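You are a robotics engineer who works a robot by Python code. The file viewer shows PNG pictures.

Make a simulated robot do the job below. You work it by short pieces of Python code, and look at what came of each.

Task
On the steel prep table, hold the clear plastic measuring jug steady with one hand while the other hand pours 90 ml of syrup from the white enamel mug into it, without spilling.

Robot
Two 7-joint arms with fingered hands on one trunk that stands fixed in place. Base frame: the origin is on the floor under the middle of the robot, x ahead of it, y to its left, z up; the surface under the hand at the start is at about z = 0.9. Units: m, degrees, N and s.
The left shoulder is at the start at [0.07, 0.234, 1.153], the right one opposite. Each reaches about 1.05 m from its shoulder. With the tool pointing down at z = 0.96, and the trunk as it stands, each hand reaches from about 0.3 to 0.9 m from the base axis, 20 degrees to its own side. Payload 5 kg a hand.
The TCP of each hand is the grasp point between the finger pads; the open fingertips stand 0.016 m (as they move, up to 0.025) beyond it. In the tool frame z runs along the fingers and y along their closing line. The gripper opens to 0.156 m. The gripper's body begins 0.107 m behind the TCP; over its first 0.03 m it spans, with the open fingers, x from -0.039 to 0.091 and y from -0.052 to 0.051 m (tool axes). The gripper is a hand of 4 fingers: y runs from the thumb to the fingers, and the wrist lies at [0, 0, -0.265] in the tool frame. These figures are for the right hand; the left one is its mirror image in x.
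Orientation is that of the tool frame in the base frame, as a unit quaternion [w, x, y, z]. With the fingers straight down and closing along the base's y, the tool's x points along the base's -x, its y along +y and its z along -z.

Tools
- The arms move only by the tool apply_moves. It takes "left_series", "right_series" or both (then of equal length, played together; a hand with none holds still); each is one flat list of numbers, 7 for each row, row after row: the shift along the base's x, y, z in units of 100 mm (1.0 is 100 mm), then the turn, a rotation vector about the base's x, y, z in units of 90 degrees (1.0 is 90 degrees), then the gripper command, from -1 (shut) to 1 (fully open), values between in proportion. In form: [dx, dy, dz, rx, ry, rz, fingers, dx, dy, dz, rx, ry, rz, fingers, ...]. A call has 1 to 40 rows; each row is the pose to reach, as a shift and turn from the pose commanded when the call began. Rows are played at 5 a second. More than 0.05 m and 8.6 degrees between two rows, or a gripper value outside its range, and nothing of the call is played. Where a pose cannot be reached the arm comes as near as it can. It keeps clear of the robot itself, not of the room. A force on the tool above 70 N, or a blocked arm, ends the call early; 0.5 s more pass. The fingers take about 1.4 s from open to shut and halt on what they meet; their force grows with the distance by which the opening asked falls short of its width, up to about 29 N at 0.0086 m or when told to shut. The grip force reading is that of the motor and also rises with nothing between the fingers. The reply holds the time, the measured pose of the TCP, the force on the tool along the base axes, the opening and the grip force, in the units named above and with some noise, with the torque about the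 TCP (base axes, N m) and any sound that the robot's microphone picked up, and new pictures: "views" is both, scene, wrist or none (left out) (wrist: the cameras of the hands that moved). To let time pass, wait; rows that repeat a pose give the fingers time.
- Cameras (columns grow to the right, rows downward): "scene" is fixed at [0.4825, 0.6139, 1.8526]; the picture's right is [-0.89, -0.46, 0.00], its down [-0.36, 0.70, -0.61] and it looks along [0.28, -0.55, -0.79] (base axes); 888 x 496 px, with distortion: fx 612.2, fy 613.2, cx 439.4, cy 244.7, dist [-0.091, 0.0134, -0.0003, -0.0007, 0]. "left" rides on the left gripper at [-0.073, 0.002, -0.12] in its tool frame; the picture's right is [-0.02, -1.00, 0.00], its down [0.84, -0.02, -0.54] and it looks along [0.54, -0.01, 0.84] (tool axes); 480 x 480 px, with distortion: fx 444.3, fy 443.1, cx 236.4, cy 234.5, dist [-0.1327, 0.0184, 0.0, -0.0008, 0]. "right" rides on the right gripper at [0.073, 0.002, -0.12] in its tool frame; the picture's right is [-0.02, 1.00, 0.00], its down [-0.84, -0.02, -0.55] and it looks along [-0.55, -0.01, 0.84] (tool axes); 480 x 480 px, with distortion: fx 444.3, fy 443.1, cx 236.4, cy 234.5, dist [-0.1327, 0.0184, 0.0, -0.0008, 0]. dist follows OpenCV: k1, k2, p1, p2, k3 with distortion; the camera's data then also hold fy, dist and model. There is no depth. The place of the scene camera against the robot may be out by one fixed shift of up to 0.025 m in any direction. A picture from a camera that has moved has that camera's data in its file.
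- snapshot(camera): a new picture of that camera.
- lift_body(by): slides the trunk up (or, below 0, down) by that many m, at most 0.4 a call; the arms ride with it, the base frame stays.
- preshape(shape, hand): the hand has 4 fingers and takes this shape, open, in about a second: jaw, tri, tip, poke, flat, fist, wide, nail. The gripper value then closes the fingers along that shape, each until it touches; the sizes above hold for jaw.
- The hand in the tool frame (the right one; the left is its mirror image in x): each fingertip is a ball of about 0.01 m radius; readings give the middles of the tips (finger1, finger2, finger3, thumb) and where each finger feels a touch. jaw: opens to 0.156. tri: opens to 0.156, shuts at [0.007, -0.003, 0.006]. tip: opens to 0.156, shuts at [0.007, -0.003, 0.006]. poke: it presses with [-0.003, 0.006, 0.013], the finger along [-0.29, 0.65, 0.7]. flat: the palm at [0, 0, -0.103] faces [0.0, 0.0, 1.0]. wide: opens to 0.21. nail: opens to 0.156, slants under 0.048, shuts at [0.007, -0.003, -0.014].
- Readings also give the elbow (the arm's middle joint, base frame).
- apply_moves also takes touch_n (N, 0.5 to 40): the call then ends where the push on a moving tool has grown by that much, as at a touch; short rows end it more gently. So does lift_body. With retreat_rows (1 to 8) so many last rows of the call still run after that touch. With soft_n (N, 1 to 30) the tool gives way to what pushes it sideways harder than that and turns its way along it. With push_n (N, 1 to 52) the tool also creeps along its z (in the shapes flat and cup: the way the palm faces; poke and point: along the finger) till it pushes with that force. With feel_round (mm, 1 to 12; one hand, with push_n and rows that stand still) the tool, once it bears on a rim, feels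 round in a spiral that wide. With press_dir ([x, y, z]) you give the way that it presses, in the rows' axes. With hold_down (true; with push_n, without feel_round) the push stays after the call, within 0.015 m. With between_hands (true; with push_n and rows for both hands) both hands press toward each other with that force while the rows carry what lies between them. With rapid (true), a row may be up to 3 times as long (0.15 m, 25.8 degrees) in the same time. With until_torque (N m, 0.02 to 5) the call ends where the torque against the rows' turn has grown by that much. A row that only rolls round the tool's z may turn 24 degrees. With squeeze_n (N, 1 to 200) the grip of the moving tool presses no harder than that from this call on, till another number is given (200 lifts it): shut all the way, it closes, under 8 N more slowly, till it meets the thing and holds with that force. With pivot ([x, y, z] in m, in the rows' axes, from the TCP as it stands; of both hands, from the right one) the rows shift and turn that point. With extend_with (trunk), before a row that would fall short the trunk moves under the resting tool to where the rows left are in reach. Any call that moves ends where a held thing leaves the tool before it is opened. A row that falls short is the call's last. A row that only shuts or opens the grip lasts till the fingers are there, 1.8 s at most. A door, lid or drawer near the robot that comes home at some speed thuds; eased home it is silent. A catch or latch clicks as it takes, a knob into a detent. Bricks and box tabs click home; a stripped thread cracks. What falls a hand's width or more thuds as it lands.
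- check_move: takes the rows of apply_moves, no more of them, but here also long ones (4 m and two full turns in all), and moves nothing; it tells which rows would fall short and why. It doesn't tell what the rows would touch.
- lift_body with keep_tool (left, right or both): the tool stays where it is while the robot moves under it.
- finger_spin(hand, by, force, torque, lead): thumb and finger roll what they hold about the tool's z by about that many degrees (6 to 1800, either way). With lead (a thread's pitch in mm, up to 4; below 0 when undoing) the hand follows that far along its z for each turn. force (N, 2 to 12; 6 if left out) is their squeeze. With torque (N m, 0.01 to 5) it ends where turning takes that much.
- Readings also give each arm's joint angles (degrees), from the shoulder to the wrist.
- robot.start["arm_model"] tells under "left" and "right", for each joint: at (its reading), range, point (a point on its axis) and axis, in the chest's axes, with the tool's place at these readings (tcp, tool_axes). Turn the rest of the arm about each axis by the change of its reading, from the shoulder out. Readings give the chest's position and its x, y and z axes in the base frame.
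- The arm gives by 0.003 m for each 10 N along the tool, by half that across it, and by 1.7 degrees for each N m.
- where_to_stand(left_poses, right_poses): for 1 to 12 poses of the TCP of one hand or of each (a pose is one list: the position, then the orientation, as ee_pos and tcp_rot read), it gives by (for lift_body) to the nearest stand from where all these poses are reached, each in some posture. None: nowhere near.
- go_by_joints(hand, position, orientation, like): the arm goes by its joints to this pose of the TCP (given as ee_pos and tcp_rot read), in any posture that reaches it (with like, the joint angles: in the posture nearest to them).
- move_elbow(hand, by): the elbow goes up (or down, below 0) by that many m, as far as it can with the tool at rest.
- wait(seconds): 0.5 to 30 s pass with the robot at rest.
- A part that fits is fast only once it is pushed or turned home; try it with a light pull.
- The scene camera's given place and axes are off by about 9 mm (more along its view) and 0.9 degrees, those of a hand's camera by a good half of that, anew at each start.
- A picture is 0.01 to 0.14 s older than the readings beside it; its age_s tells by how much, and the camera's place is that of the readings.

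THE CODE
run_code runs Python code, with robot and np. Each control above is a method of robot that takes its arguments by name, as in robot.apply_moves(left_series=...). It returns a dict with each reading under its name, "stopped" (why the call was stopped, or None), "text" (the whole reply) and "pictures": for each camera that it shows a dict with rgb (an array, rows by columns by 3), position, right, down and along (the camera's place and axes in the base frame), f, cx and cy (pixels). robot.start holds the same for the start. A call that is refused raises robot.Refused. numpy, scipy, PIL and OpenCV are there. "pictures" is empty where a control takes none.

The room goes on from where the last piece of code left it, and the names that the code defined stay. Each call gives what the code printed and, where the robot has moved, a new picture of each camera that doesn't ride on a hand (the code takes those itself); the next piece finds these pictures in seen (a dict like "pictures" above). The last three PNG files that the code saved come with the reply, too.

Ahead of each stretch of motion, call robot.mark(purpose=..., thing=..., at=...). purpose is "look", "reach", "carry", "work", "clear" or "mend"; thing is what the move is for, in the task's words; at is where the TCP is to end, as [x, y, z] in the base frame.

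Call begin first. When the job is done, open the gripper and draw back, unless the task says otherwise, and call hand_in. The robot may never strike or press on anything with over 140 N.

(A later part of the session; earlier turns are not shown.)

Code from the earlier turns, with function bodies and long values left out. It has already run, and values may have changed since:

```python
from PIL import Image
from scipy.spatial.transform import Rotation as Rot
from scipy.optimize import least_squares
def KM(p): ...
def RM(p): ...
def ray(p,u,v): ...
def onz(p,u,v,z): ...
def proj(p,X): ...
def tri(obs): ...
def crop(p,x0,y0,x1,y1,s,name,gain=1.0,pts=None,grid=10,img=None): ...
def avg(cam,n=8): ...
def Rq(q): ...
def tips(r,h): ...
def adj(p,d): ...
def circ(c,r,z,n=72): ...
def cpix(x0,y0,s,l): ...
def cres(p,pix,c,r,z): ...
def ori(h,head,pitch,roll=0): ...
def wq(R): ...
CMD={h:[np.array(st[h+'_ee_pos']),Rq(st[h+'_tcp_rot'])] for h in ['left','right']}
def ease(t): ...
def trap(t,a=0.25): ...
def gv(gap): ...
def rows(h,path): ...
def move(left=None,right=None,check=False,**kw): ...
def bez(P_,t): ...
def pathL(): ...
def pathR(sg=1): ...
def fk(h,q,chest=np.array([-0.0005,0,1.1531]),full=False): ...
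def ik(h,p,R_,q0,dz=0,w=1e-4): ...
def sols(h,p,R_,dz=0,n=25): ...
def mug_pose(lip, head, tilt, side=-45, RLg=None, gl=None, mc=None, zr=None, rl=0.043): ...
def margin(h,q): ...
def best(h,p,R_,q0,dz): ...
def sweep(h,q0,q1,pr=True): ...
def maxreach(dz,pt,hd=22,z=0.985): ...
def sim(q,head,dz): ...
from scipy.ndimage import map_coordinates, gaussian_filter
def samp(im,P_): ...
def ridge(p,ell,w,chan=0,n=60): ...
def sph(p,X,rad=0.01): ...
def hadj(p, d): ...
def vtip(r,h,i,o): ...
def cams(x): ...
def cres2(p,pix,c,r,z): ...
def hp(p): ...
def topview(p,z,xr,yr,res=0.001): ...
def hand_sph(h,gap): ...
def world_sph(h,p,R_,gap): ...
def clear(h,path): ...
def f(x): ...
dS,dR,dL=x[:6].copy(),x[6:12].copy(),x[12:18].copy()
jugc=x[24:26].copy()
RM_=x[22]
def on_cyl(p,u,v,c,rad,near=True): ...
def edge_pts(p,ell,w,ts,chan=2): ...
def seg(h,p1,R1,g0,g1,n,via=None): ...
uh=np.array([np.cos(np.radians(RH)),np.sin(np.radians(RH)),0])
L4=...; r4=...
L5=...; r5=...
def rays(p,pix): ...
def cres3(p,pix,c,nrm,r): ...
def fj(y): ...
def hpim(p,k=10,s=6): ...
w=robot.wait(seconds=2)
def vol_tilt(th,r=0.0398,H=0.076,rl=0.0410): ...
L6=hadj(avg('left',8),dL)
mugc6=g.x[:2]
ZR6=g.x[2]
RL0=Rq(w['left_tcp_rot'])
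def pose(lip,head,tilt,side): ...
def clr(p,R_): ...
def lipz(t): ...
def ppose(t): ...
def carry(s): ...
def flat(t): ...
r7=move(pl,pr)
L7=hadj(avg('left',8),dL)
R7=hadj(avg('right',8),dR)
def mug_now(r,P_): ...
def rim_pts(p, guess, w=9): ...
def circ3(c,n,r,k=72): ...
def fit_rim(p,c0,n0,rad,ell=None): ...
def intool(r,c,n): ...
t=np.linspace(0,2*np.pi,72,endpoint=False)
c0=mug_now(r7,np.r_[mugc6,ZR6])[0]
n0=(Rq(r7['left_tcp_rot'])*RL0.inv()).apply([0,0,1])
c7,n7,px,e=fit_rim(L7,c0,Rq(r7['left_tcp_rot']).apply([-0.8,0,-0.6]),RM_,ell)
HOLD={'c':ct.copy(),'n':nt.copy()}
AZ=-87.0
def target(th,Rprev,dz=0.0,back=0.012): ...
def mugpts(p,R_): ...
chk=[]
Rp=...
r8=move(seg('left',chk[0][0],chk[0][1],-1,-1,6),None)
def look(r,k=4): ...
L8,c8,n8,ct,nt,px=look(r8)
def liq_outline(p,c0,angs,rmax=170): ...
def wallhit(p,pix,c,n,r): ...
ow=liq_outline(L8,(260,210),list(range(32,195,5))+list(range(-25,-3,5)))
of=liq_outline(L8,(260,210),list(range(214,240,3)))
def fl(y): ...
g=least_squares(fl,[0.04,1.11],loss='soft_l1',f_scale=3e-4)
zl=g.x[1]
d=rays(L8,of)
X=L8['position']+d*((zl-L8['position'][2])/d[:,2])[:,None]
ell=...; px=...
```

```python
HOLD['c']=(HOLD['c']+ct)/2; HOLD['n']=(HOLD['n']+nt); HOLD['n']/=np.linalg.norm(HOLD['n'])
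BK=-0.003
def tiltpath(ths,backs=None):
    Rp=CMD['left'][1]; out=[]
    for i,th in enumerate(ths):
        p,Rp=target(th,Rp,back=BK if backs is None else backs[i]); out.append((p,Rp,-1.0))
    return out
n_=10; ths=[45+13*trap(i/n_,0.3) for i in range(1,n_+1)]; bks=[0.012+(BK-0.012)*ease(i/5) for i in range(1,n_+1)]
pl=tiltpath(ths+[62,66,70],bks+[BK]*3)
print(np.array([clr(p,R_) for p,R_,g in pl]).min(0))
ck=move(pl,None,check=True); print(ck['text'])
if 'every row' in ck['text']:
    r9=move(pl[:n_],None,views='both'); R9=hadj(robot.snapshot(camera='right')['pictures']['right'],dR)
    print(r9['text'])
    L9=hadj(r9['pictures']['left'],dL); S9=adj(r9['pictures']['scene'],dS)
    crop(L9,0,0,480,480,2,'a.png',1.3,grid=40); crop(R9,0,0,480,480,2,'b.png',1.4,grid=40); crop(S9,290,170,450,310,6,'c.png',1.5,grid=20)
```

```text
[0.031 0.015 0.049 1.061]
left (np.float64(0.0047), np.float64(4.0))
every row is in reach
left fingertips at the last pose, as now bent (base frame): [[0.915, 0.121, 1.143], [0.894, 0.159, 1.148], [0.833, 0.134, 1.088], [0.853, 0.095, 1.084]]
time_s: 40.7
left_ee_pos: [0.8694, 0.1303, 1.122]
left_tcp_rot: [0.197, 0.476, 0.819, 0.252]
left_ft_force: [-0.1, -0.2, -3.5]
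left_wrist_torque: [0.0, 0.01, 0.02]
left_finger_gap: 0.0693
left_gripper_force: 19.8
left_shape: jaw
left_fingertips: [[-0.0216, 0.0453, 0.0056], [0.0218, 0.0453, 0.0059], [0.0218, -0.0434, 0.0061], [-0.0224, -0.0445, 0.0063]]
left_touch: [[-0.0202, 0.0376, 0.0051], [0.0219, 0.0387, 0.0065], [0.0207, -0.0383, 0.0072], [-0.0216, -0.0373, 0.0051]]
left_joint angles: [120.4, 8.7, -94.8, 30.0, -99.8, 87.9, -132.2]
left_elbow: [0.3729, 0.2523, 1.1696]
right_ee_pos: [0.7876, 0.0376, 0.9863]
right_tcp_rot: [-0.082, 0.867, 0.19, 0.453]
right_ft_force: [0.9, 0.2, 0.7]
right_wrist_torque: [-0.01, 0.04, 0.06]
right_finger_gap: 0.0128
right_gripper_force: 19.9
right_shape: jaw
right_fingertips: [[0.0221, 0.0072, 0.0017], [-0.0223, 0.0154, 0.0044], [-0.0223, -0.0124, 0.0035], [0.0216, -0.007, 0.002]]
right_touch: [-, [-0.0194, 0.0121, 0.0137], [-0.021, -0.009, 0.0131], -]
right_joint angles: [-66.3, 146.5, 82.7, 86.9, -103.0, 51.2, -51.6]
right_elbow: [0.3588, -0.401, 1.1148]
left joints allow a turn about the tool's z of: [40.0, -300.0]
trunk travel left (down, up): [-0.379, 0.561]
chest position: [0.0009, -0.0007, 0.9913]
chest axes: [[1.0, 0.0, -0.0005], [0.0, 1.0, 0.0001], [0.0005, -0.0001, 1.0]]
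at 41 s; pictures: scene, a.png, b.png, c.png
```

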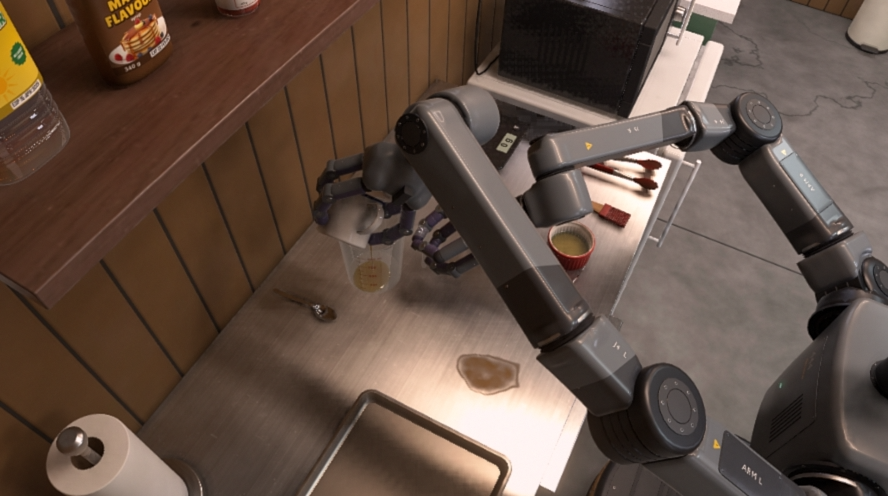

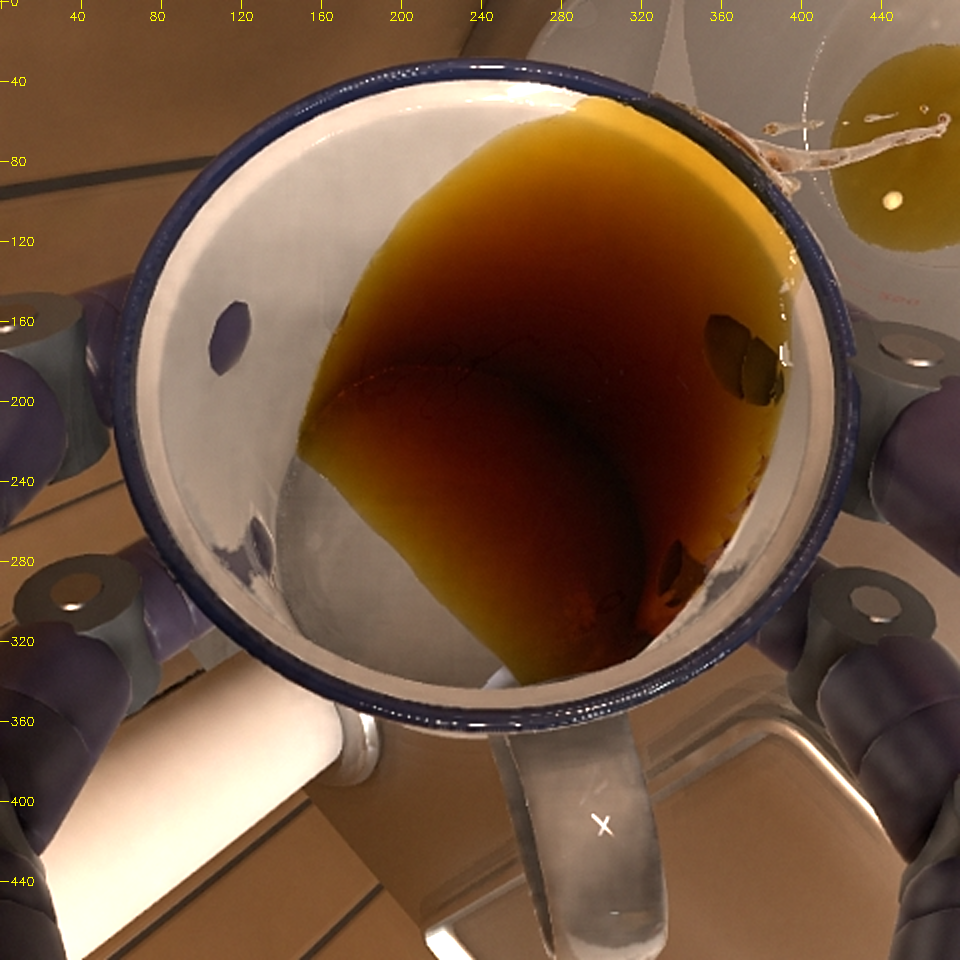

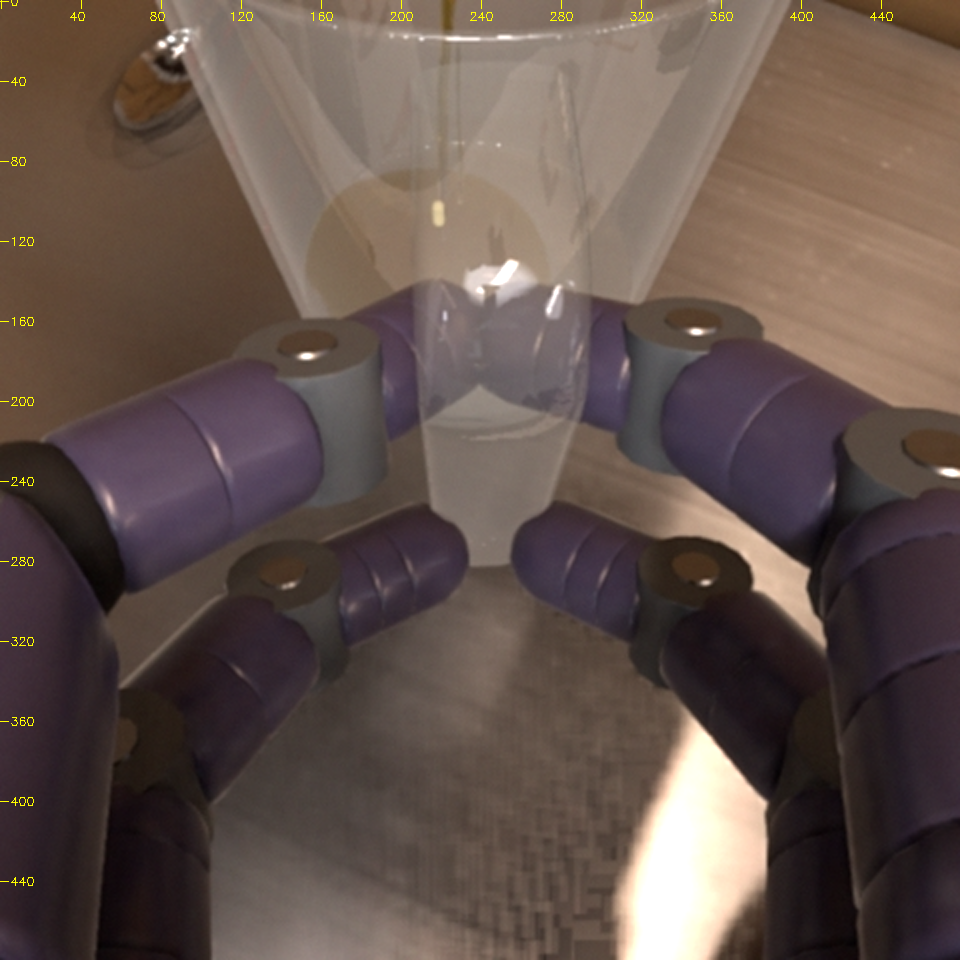

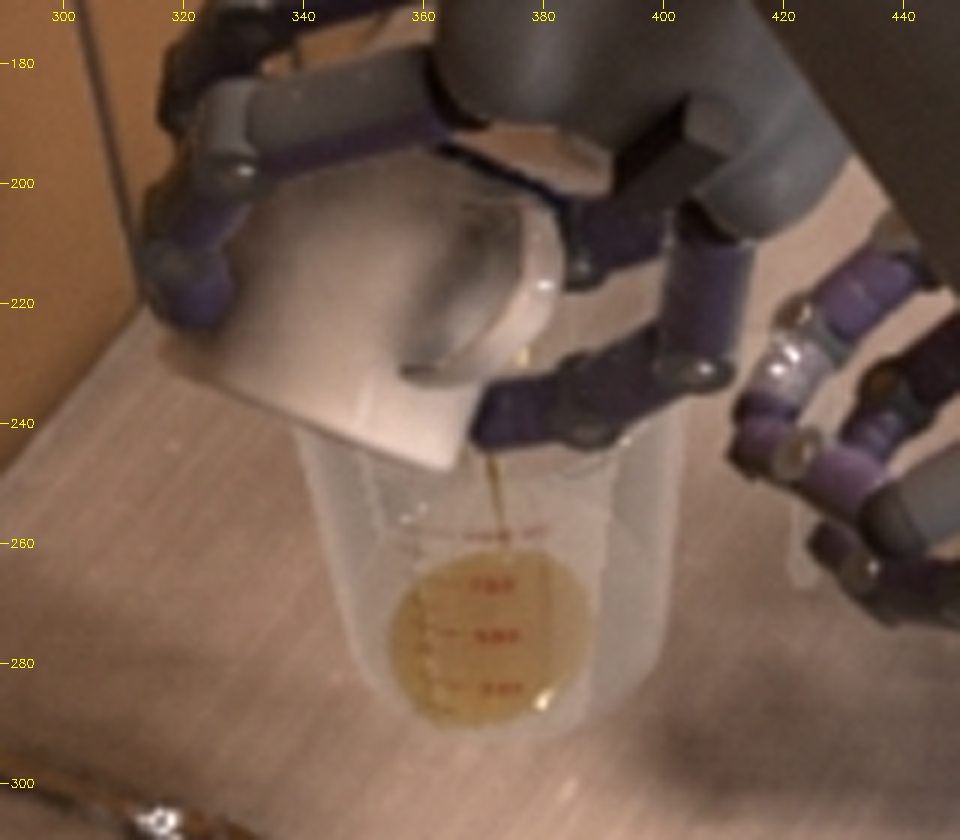

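```python
def outline2(p,c0,angs,rmax=175):
    im=p['rgb'].astype(float); s_=gaussian_filter(im[...,2]/(im[...,0]+8),0.8); out=[]
    for a in np.radians(angs):
        s=np.arange(5,rmax,0.2); P_=np.array(c0)+s[:,None]*[np.cos(a),-np.sin(a)]; v=samp(s_,P_); rr=samp(im[...,0],P_)
        k=np.where((v>0.47)&(rr>45))[0]
        if len(k) and k[0]>30:
            i=k[0]; lo=v[i-15]; hi=v[min(i+15,len(v)-1)]; j=i-15+np.argmax(v[i-15:i+16]>(lo+hi)/2); out.append(P_[j])
    return np.array(out)
CT=HOLD['c'].copy(); NT=HOLD['n'].copy()
def surf_hit(p,pix,c,n,r0,k,H):
    d=rays(p,pix); o=p['position']; dep=np.full(len(d),0.04)
    dp=d-np.outer(d@n,n); op=(o-c)-((o-c)@n)*n; A=(dp*dp).sum(1);B=2*dp@op
    for it in range(5):
        r=r0-k*dep; t=(-B+np.sqrt(np.maximum(B*B-4*A*(op@op-r*r),0)))/(2*A); X=o+d*t[:,None]; dep=np.clip((c-X)@n,0,H)
    tf=((c-H*n-o)@n)/(d@n); t=np.minimum(t,tf); return o+d*t[:,None]
def volume(c,n,zl,r0,k,H):
    dep=(np.arange(300)+.5)/300*H; r=r0-k*dep; s=np.sqrt(max(1-n[2]**2,1e-8)); u=np.clip((zl-(c[2]-dep*n[2]))/s/r,-1,1)
    return (r*r*(np.pi-np.arccos(u)+u*np.sqrt(1-u*u))).sum()*H/300*1e6
def mpose(r,e=(0,0,0,0,0)):
    Rr=Rq(r['left_tcp_rot']); n=Rot.from_rotvec([0,e[0],e[1]]).apply(NT); return np.array(r['left_ee_pos'])+Rr.apply(CT+np.array(e[2:5])),Rr.apply(n)
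o8=outline2(L8,(260,210),list(range(32,195,5))+list(range(-25,-3,5))+list(range(214,240,3)))
o9=outline2(L9,(290,210),list(range(105,180,5))+list(range(192,252,4))+list(range(-35,-5,6)))
o7=edge_pts(L7,((255,230),(120,127)),14,np.arange(100,190,6),0)
o7=np.array(cpix(0,0,2,[(266,500),(272,450),(292,390),(325,333),(365,287),(410,251),(460,222),(540,206),(600,214),(660,241),(705,287),(752,420),(750,470)]))
c6,n6,_,_=fit_rim(L6,np.r_[mugc6,ZR6],np.array([0,0,1.]),RM_); o6=edge_pts(L6,((239.5,245),(120,106)),6,np.arange(0,181,8),0)
rim8=rim_pts(L8,proj(L8,circ3(c8,n8,RM_)),9)
def fcal(y):
    r0,k,H=y[:3]; e=y[3:8]; z6,z7,z8,z9=y[8:12]; V=y[12]; res=[]
    res.append((surf_hit(L6,o6,c6,n6,r0,k,H)[:,2]-z6)/5e-4); res.append([(volume(c6,np.array([1e-3,0,1]),z6,r0,k,H)-V)/1.0])
    for p,o,r,z,same in [(L7,o7,r7,z7,1),(L8,o8,r8,z8,1),(L9,o9,r9,z9,0)]:
        c,n=mpose(r,e); res.append((surf_hit(p,o,c,n,r0,k,H)[:,2]-z)/6e-4)
        if same: res.append([(volume(c,n,z,r0,k,H)-V)/1.0])
    c,n=mpose(r8,e); res.append(cres3(L8,rim8,c,n,RM_)/4e-4); res.append([(H-0.076)/0.002,k/0.02])
    return np.concatenate(res)
g=least_squares(fcal,[0.04,0.005,0.076,0,0,0,0,0,0.934,1.12,1.117,1.105,154],loss='soft_l1',x_scale=[1e-3,1e-2,1e-3,1e-2,1e-2,1e-3,1e-3,1e-3,1e-3,1e-3,1e-3,1e-3,1])
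y=g.x; print(y,np.median(np.abs(g.fun))); GEO=y[:3].copy(); EM=y[3:8].copy(); V0=y[12]
c,n=mpose(r9,EM); print('tilt',np.degrees(np.arccos(n[2])),'out',V0-volume(c,n,y[11],*GEO),'lip z',c[2]-0.043*np.sqrt(1-n[2]**2),'level',y[11])
for p,o,r,z in [(L7,o7,r7,y[9]),(L8,o8,r8,y[10]),(L9,o9,r9,y[11])]:
    c,n=mpose(r,EM); print(((surf_hit(p,o,c,n,*GEO)[:,2]-z)*1e3).round(1))
def gauge(p,r,c0=(300,190),angs=None):
    o=outline2(p,c0,angs if angs is not None else list(range(105,250,4))+list(range(-60,-20,6))); c,n=mpose(r,EM); z=surf_hit(p,o,c,n,*GEO)[:,2]; zl=np.median(z)
    return V0-volume(c,n,zl,*GEO),np.degrees(np.arccos(n[2])),zl-(c[2]-0.043*np.sqrt(1-n[2]**2)),np.median(np.abs(z-zl)),o
L10=hadj(robot.snapshot(camera='left')['pictures']['left'],dL); s_=robot.snapshot(camera='right'); R10=hadj(s_['pictures']['right'],dR); print(s_['text'])
gg=gauge(L10,r9); print(gg[:4])
crop(L10,0,0,480,480,2,'a.png',1.3,grid=40,pts=gg[4]); crop(R10,0,0,480,480,2,'b.png',1.4,grid=40);
```

```text
[  0.039   -0.0154   0.0751  -0.017    0.0047   0.0003  -0.0001   0.0004   0.934    1.1159   1.1168   1.1114 151.8645] 0.34586141014962085
tilt 57.34062883558022 out 14.904647683196686 lip z 1.102857961530792 level 1.1113967788946937
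[-0.4 -0.5 -0.8 -0.8 -0.7 -0.5  0.4  0.2 -0.1 -0.2 -0.7  0.9  2.4]
[-0.3 -0.3 -0.5 -0.3 -0.3 -0.3 -0.3 -0.2 -0.1 -0.3 -0.4 -0.4 -0.2 -0.2 -0.1 -0.1 -0.2 -0.   0.4  0.1 -0.1  0.3  0.6  0.6  0.4  0.6  0.5  0.4  0.1
  0.5  0.4  0.3  0.2 -1.  -0.7 -0.8 -0.6 -0.1  0.7  0.4  0.3  0.1  0.1  0.1  0.1  0.1  0.2]
[-0.  -0.  -0.1 -0.1  0.3  0.6  0.3  0.5  0.5  0.2 -0.3 -0.3 -0.   0.  -0.2 -0.2 -0.4 -0.2 -0.2 -0.2 -0.5 -0.6 -0.5 -0.   0.   0.1 -0.2 -0.3 -0.3
 -0.5  0.5  0.6  1.1  1.2  1.6]
taken
(np.float64(34.0877658014997), np.float64(57.34062883558022), np.float64(0.005462568603257445), np.float64(0.00026742468689111565))
at 43 s; pictures: a.png, b.png
```

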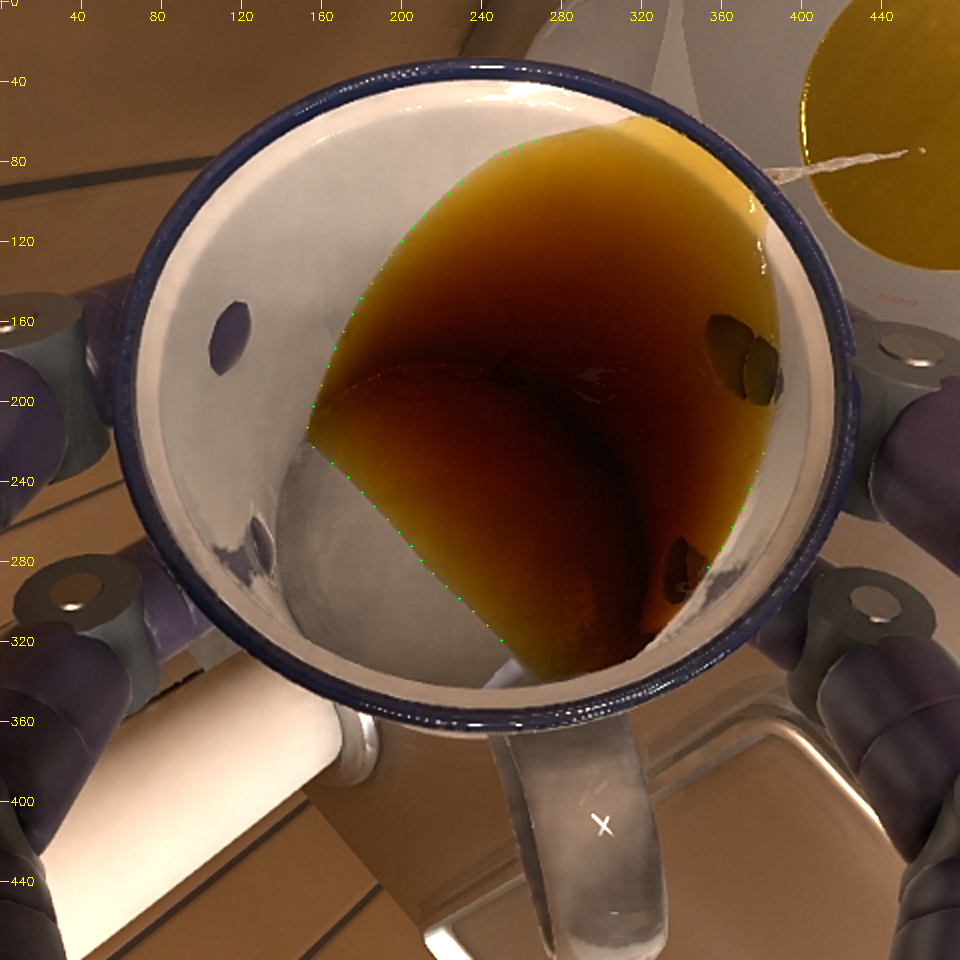

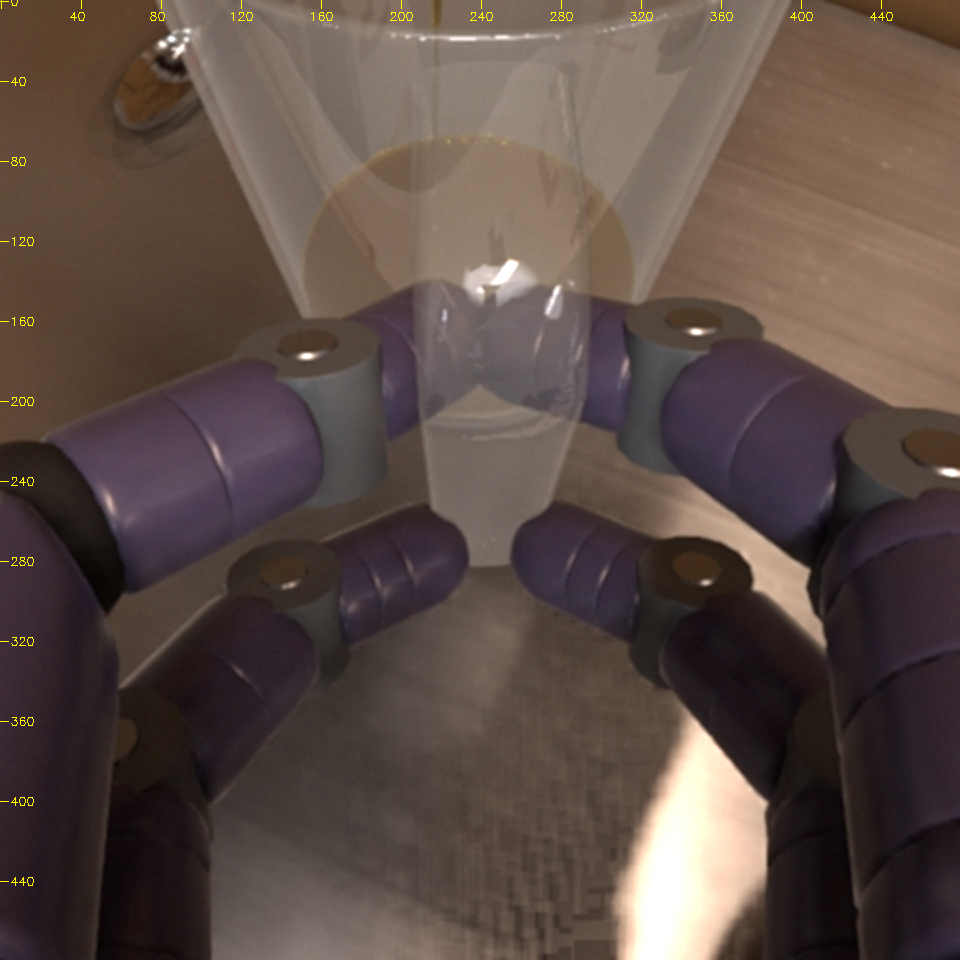

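```python
n_=10; ths=[58+9.3*trap(i/n_,0.3) for i in range(1,n_+1)]
r11=move(tiltpath(ths),None,views='wrist')
Lk=hadj(r11['pictures']['left'],dL)
ANG=list(range(112,250,4))
gg=gauge(Lk,r11,(310,180),ANG); print(r11['time_s'],r11['stopped'],np.round(gg[:4],4)); hist=[(r11['time_s'],Lk,r11,None)]
rr=r11
for i in range(4):
    if gg[0]>78: break
    rr=robot.wait(seconds=1.0); Lk=hadj(robot.snapshot(camera='left')['pictures']['left'],dL); Rk=hadj(robot.snapshot(camera='right')['pictures']['right'],dR)
    gg=gauge(Lk,rr,(310,180),ANG); print(rr['time_s'],np.round(gg[:4],4),rr['left_mean force'],rr['right_mean force']); hist.append((rr['time_s'],Lk,rr,Rk))
crop(Lk,0,0,480,480,2,'a.png',1.3,grid=40,pts=gg[4])
if hist[-1][3] is not None: crop(Rk,120,20,360,240,4,'b.png',1.4,grid=20)
```

```text
46.4 None [54.8293 66.7302  0.0102  0.0009]
47.5 [71.3213 66.7302  0.0072  0.0009] [-0.13, 0.05, -2.37] [-0.07, 0.12, 0.85]
48.6 [76.8432 66.7302  0.0062  0.0008] [0.08, -0.09, -2.19] [0.12, 0.44, 0.71]
49.7 [79.7884 66.7302  0.0056  0.0009] [-0.31, -0.16, -2.5] [0.19, 0.24, 0.96]
at 50 s; pictures: scene, a.png, b.png
```

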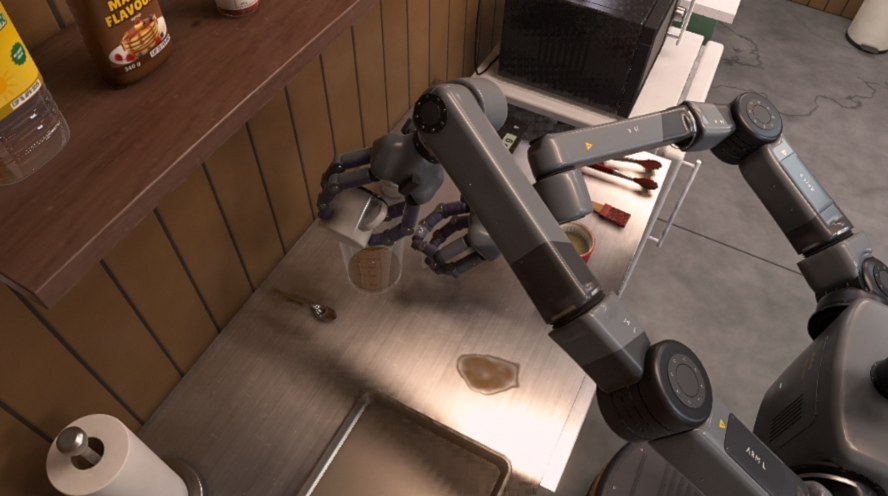

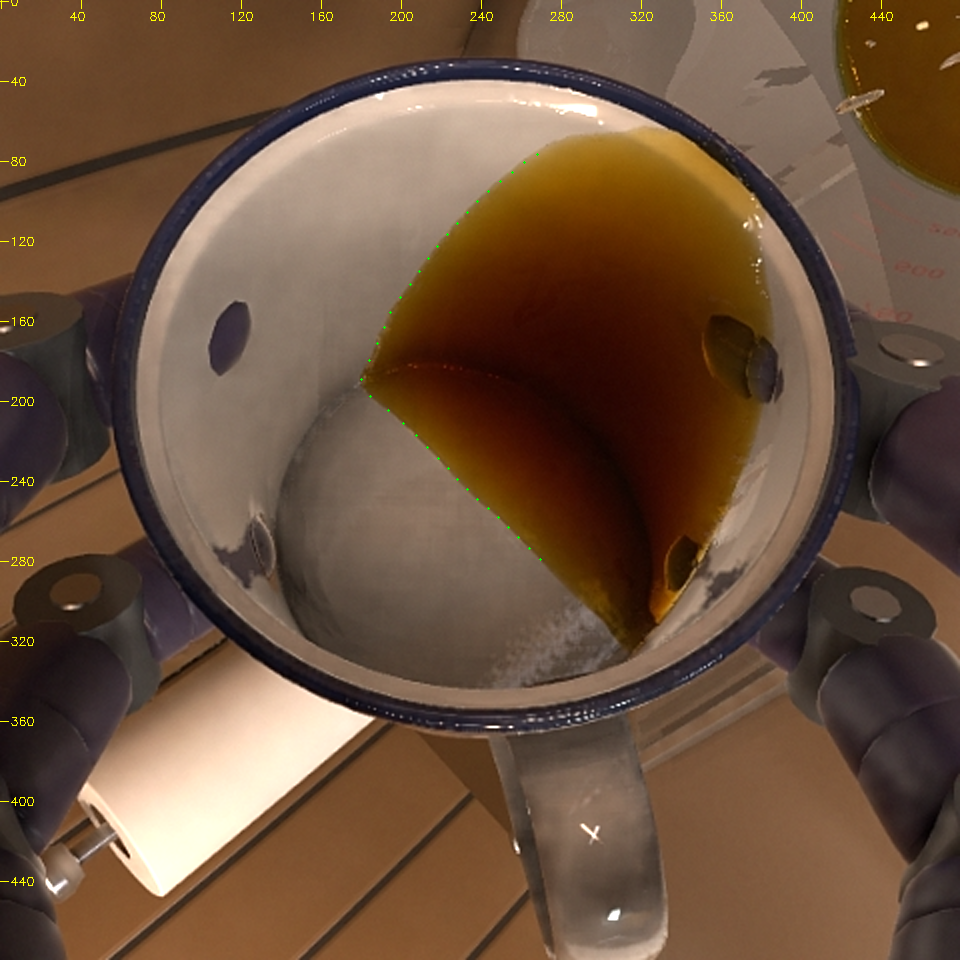

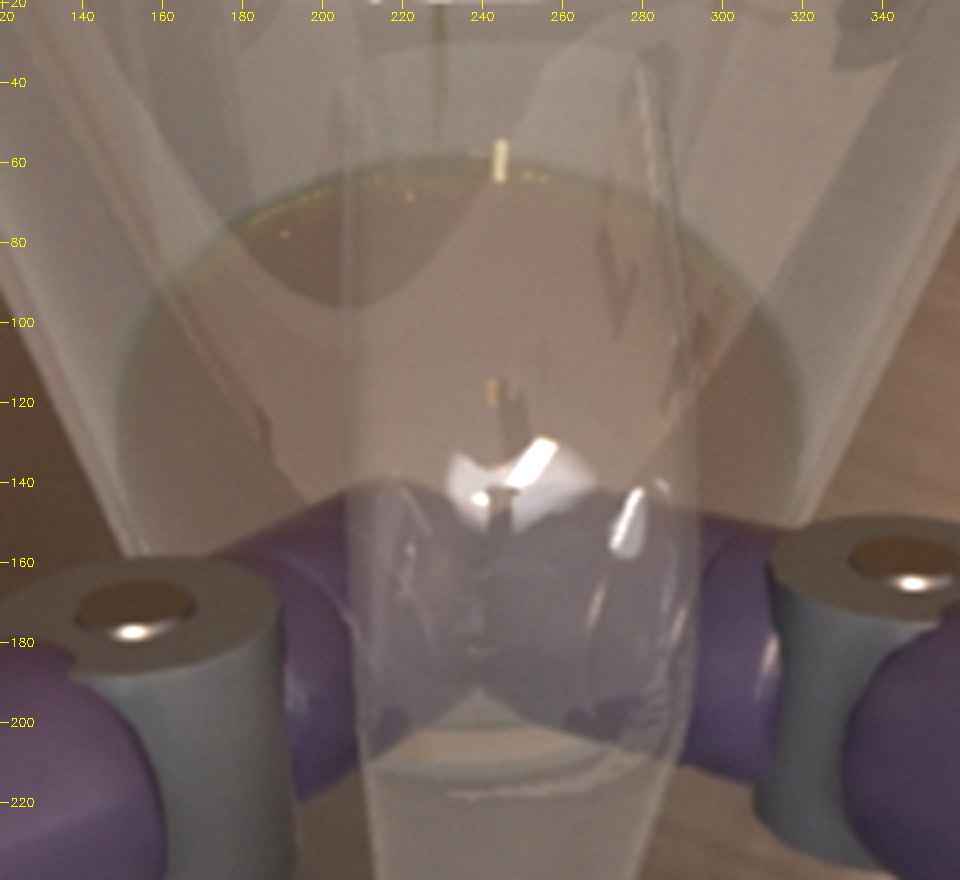

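```python
def jug_edge(p,ref,top,a=86):
    # syrup edge in the jug: where the picture turns browner than the empty jug's
    f_=lambda q: gaussian_filter(np.log(q['rgb'][...,2].astype(float)+3)-np.log(q['rgb'][...,0].astype(float)+3),0.8)
    d=f_(p)-f_(ref); out=[]
    for t in np.radians(np.arange(0,181,5)):
        b=133-top; q=np.array([234.5+a*np.cos(t),133-b*np.sin(t)]); nn=np.array([np.cos(t)/a,-np.sin(t)/b]); nn/=np.linalg.norm(nn); tg=np.array([-nn[1],nn[0]])
        s=np.arange(-6,6,0.1); v=np.mean([samp(d,q+s[:,None]*nn+k*tg) for k in (-2,-1,0,1,2)],0); out.append(q+s[np.argmax(gaussian_filter(np.gradient(v),8))]*nn)
    return np.array(out)
def jugfit(p,px):
    g=least_squares(lambda y:cres2(p,px,y[:2],y[2],y[3]).tolist()+[0.5*((y[:2]-JC)@uh[:2])*10],[*JC,0.047,0.915],loss='soft_l1',f_scale=3e-4); return g.x,np.median(np.abs(g.fun))
JC=jugc+0.0012*uh[:2]
e10=jug_edge(R10,R7,66,83); ek=jug_edge(Rk,R7,57.5,86)
print('34ml',jugfit(R10,e10)); print('80ml',jugfit(Rk,ek))
for t_,Lq,rq,Rq_ in hist[1:]:
    print(t_,jugfit(Rq_,jug_edge(Rq_,R7,58.5,86)))
def regauge(p,r):
    c,n=mpose(r,EM); c1,n1,px,e=fit_rim(p,c,n,RM_); c0,n0,_,_=fit_rim(L10,*mpose(r9,EM),RM_)
    a1=intool(r,c1,n1); a0=intool(r9,c0,n0); print('shift',a1[0]-a0[0],a1[1]-a0[1])
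    o=outline2(p,(310,180),list(range(112,262,4)))
    def f(y):
        cc,nn=mpose(r,EM+np.r_[y[:2],a1[0]-a0[0]]); return np.r_[(surf_hit(p,o,cc,nn,*GEO)[:,2]-y[2])/5e-4,y[:2]/0.015]
    g=least_squares(f,[0,0,c[2]-0.035],loss='soft_l1',x_scale=[1e-2,1e-2,1e-3]); cc,nn=mpose(r,EM+np.r_[g.x[:2],a1[0]-a0[0]])
    return V0-volume(cc,nn,g.x[2],*GEO),np.degrees(np.arccos(nn[2])),g.x,np.median(np.abs(g.fun))
print(regauge(Lk,rr))
s1=robot.snapshot(camera='left'); Lk2=hadj(s1['pictures']['left'],dL); Rk2=hadj(robot.snapshot(camera='right')['pictures']['right'],dR)
print(gauge(Lk2,rr,(310,180),ANG)[:4],regauge(Lk2,rr)); ek2=jug_edge(Rk2,R7,57,86); print(jugfit(Rk2,ek2))
a=crop(R7,140,40,330,230,3,'a.png',1,img=hpim(R7,10,8),grid=20); b=crop(R10,140,40,330,230,3,'a.png',1.5,grid=20,pts=e10); c=crop(Rk2,140,40,330,230,3,'a.png',1.5,grid=20,pts=ek2)
Image.fromarray(np.hstack([a,b,c])).save('a.png'); crop(Lk2,240,0,480,240,4,'b.png',1.5,grid=20);
```

```text
34ml (array([0.8745, 0.0783, 0.048 , 0.9139]), np.float64(0.00011975311233092603))
80ml (array([0.8747, 0.0778, 0.0484, 0.9195]), np.float64(0.00020848446814906302))
47.5 (array([0.8747, 0.0778, 0.0487, 0.9178]), np.float64(5.663570473322596e-05))
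48.6 (array([0.8747, 0.0778, 0.0487, 0.9189]), np.float64(0.00011859125824024985))
49.7 (array([0.8747, 0.0778, 0.0483, 0.9195]), np.float64(0.00022790941998224873))
shift [ 0.0014  0.0007 -0.0015] [ 0.0027  0.0028 -0.0037]
(np.float64(78.66620852667229), np.float64(65.40906715470645), array([-0.0123, -0.0253,  1.0986]), np.float64(0.36277988536270733))
shift [ 0.0014  0.0007 -0.0015] [ 0.0034  0.0005 -0.0047]
(np.float64(79.7884139266124), np.float64(66.73020029720426), np.float64(0.005629494571222526), np.float64(0.0008514213494903444)) (np.float64(78.46603875519455), np.float64(65.42403613138255), array([-0.0128, -0.0243,  1.0986]), np.float64(0.3416264804128044))
(array([0.8747, 0.0778, 0.0481, 0.9201]), np.float64(0.0002603652575752964))
at 50 s; pictures: a.png, b.png
```

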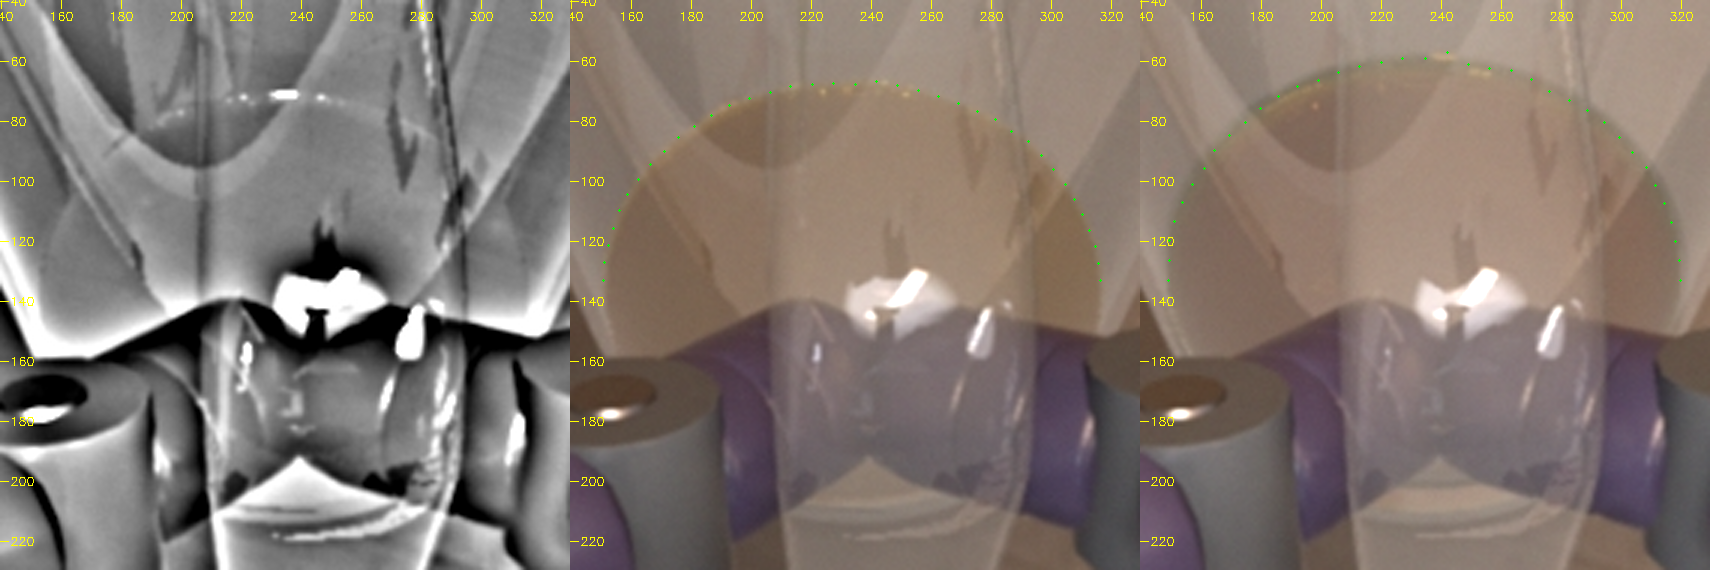

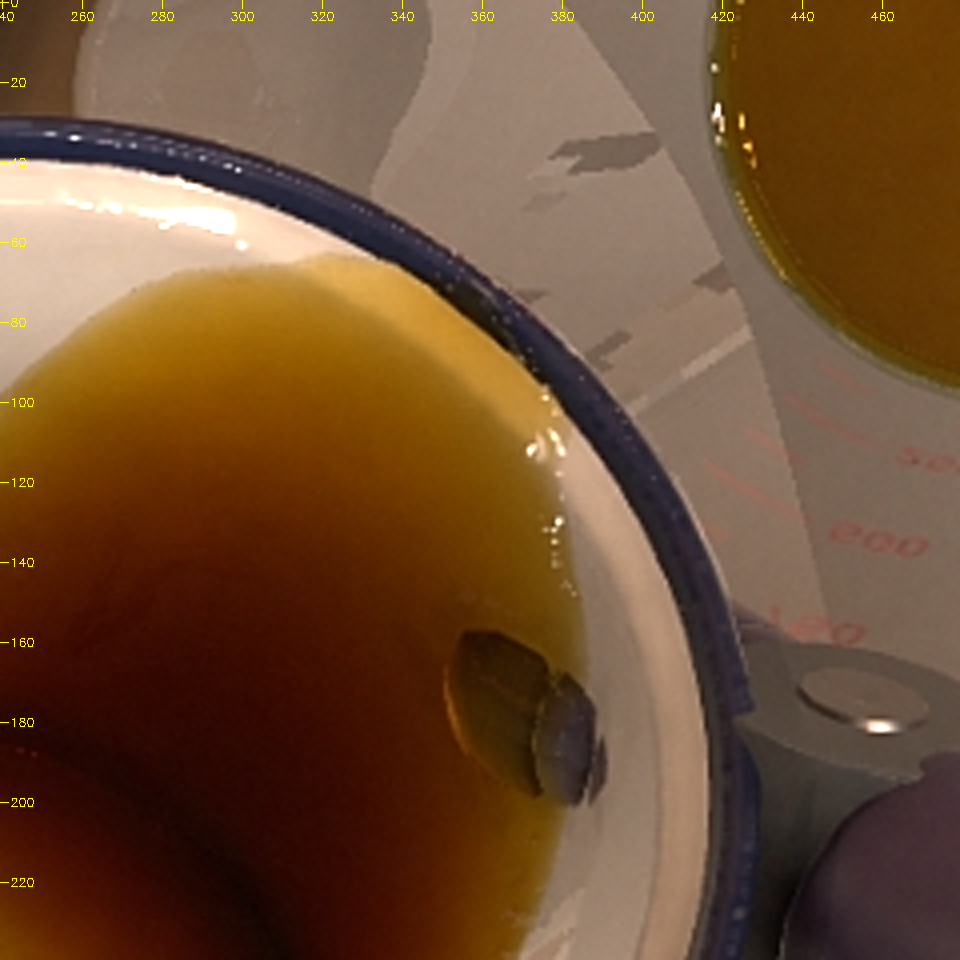

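```python
EM2=EM+np.r_[-0.0125,-0.025,0.0014,0.0007,-0.0015]
def gauge2(p,r):
    o=outline2(p,(320,170),list(range(116,258,4))); c,n=mpose(r,EM2); z=surf_hit(p,o,c,n,*GEO)[:,2]; m=np.median(z); zl=z[np.abs(z-m)<0.0008].mean()
    return V0-volume(c,n,zl,*GEO),np.degrees(np.arccos(n[2])),zl-(c[2]-0.043*np.sqrt(1-n[2]**2)),np.median(np.abs(z-zl)),o
print('before',np.round(gauge2(Lk2,rr)[:4],4))
ths=[67.3+3.1*ease(i/4) for i in range(1,5)]
pl=tiltpath(ths); print(clr(*pl[-1][:2]))
rr=move(pl,None,views='wrist'); Lk=hadj(rr['pictures']['left'],dL); gg=gauge2(Lk,rr); print(rr['time_s'],rr['stopped'],np.round(gg[:4],4),rr['left_joint angles'])
prev=gg[0]
for i in range(5):
    if gg[0]>88.3: break
    rr=robot.wait(seconds=0.8); Lk=hadj(robot.snapshot(camera='left')['pictures']['left'],dL)
    gg=gauge2(Lk,rr); print(rr['time_s'],np.round(gg[:4],4))
    if gg[0]-prev<0.3: break
    prev=gg[0]
Rk=hadj(robot.snapshot(camera='right')['pictures']['right'],dR)
print(jugfit(Rk,jug_edge(Rk,R7,55.5,86.5)))
crop(Lk,0,0,480,480,2,'a.png',1.3,grid=40,pts=gg[4]); crop(Rk,120,20,360,240,4,'b.png',1.4,grid=20);
```

```text
before [78.3942 65.4103  0.0048  0.0002]
[0.031 0.02  0.049 1.063]
50.9 None [76.9208 68.2772  0.0075  0.0003] [120.9, 2.1, -99.5, 25.5, -104.7, 89.9, -137.0]
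51.7 [76.0136 68.2719  0.0076  0.0011]
(array([0.8747, 0.0776, 0.0476, 0.9183]), np.float64(0.0005040976030586987))
at 52 s; pictures: scene, a.png, b.png
```

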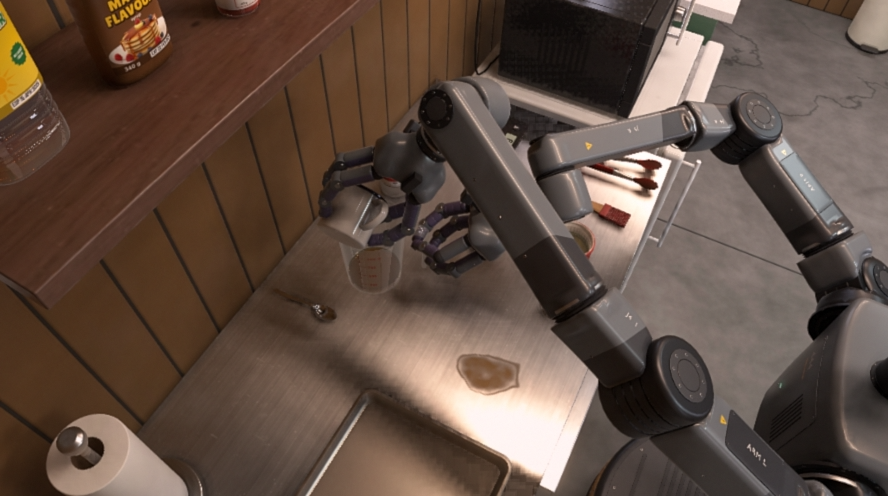

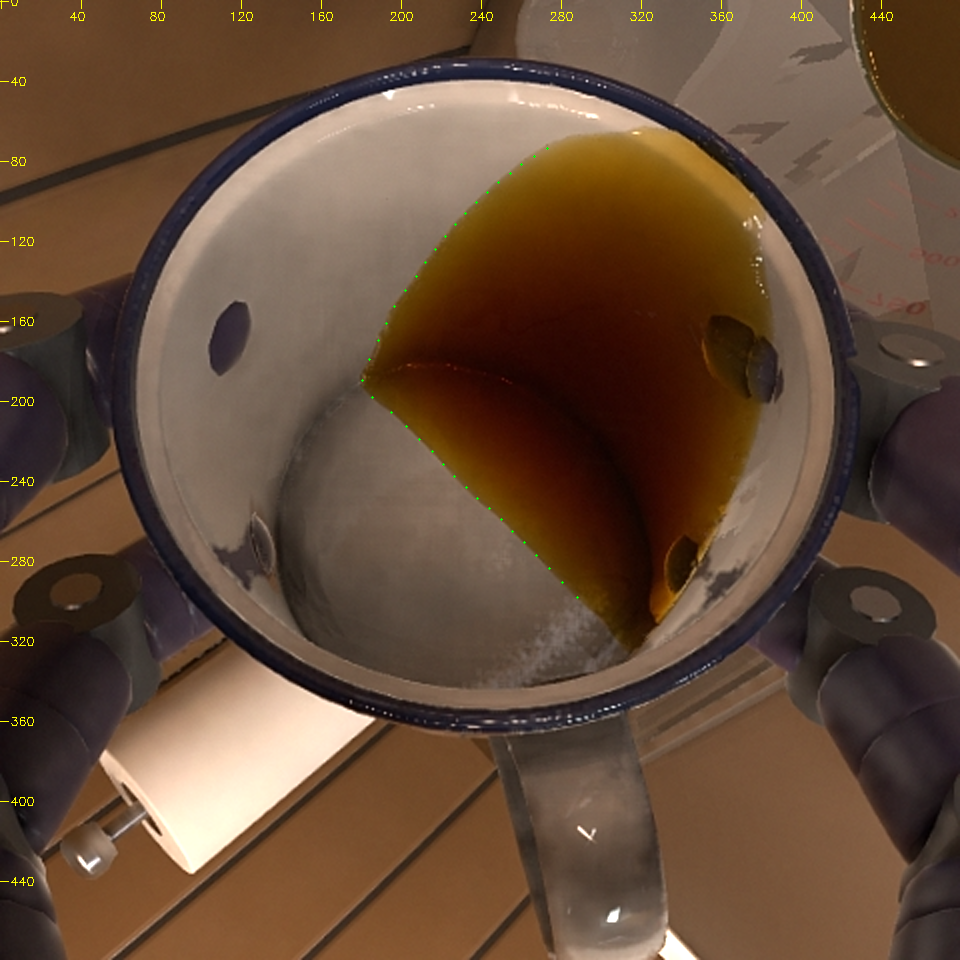

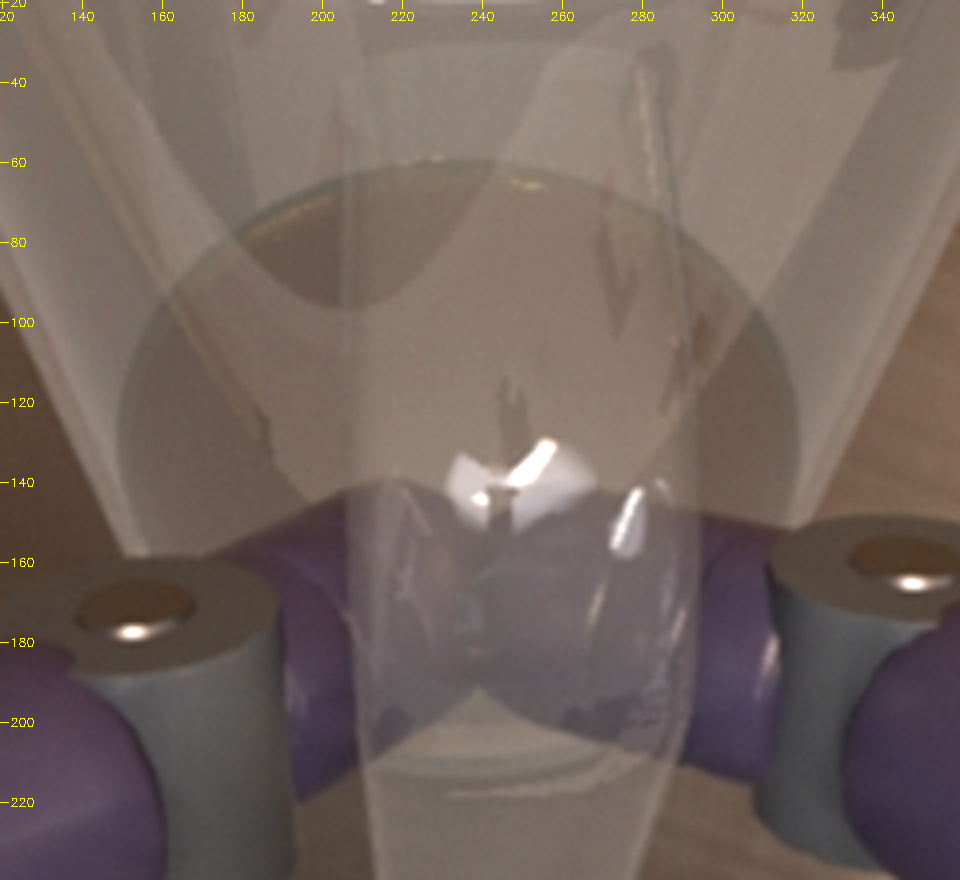

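```python
La=hadj(avg('left',10),dL); Ra=hadj(avg('right',10),dR); Sa=adj(avg('scene',12),dS)
print(robot.snapshot(camera='left')['text'])
def redim(p,k=12):
    im=p['rgb'].astype(float); d=np.log(im[...,0]+3)-np.log(im[...,1]+3); h=np.clip(128+k*100*(gaussian_filter(d,0.5)-gaussian_filter(d,8)),0,255); return np.dstack([h]*3)
a=crop(Lk2,370,0,480,180,5,'a.png',1.6,grid=20); b=crop(La,370,0,480,180,5,'a.png',1.6,grid=20); c=crop(La,370,0,480,180,5,'a.png',1,grid=20,img=redim(La))
Image.fromarray(np.hstack([a,b,c])).save('a.png')
crop(Sa,335,235,415,305,12,'b.png',1.6)
d=np.abs(La['rgb']-Lk2['rgb']).mean(2); Image.fromarray(np.clip(d*6,0,255).astype(np.uint8)).resize((960,960)).save('c.png')
ea=jug_edge(Ra,R7,59,85); print(jugfit(Ra,ea))
```

```text
taken
(array([0.8747, 0.0778, 0.0476, 0.918 ]), np.float64(0.0003327776118702899))
at 52 s; pictures: a.png, b.png, c.png
```

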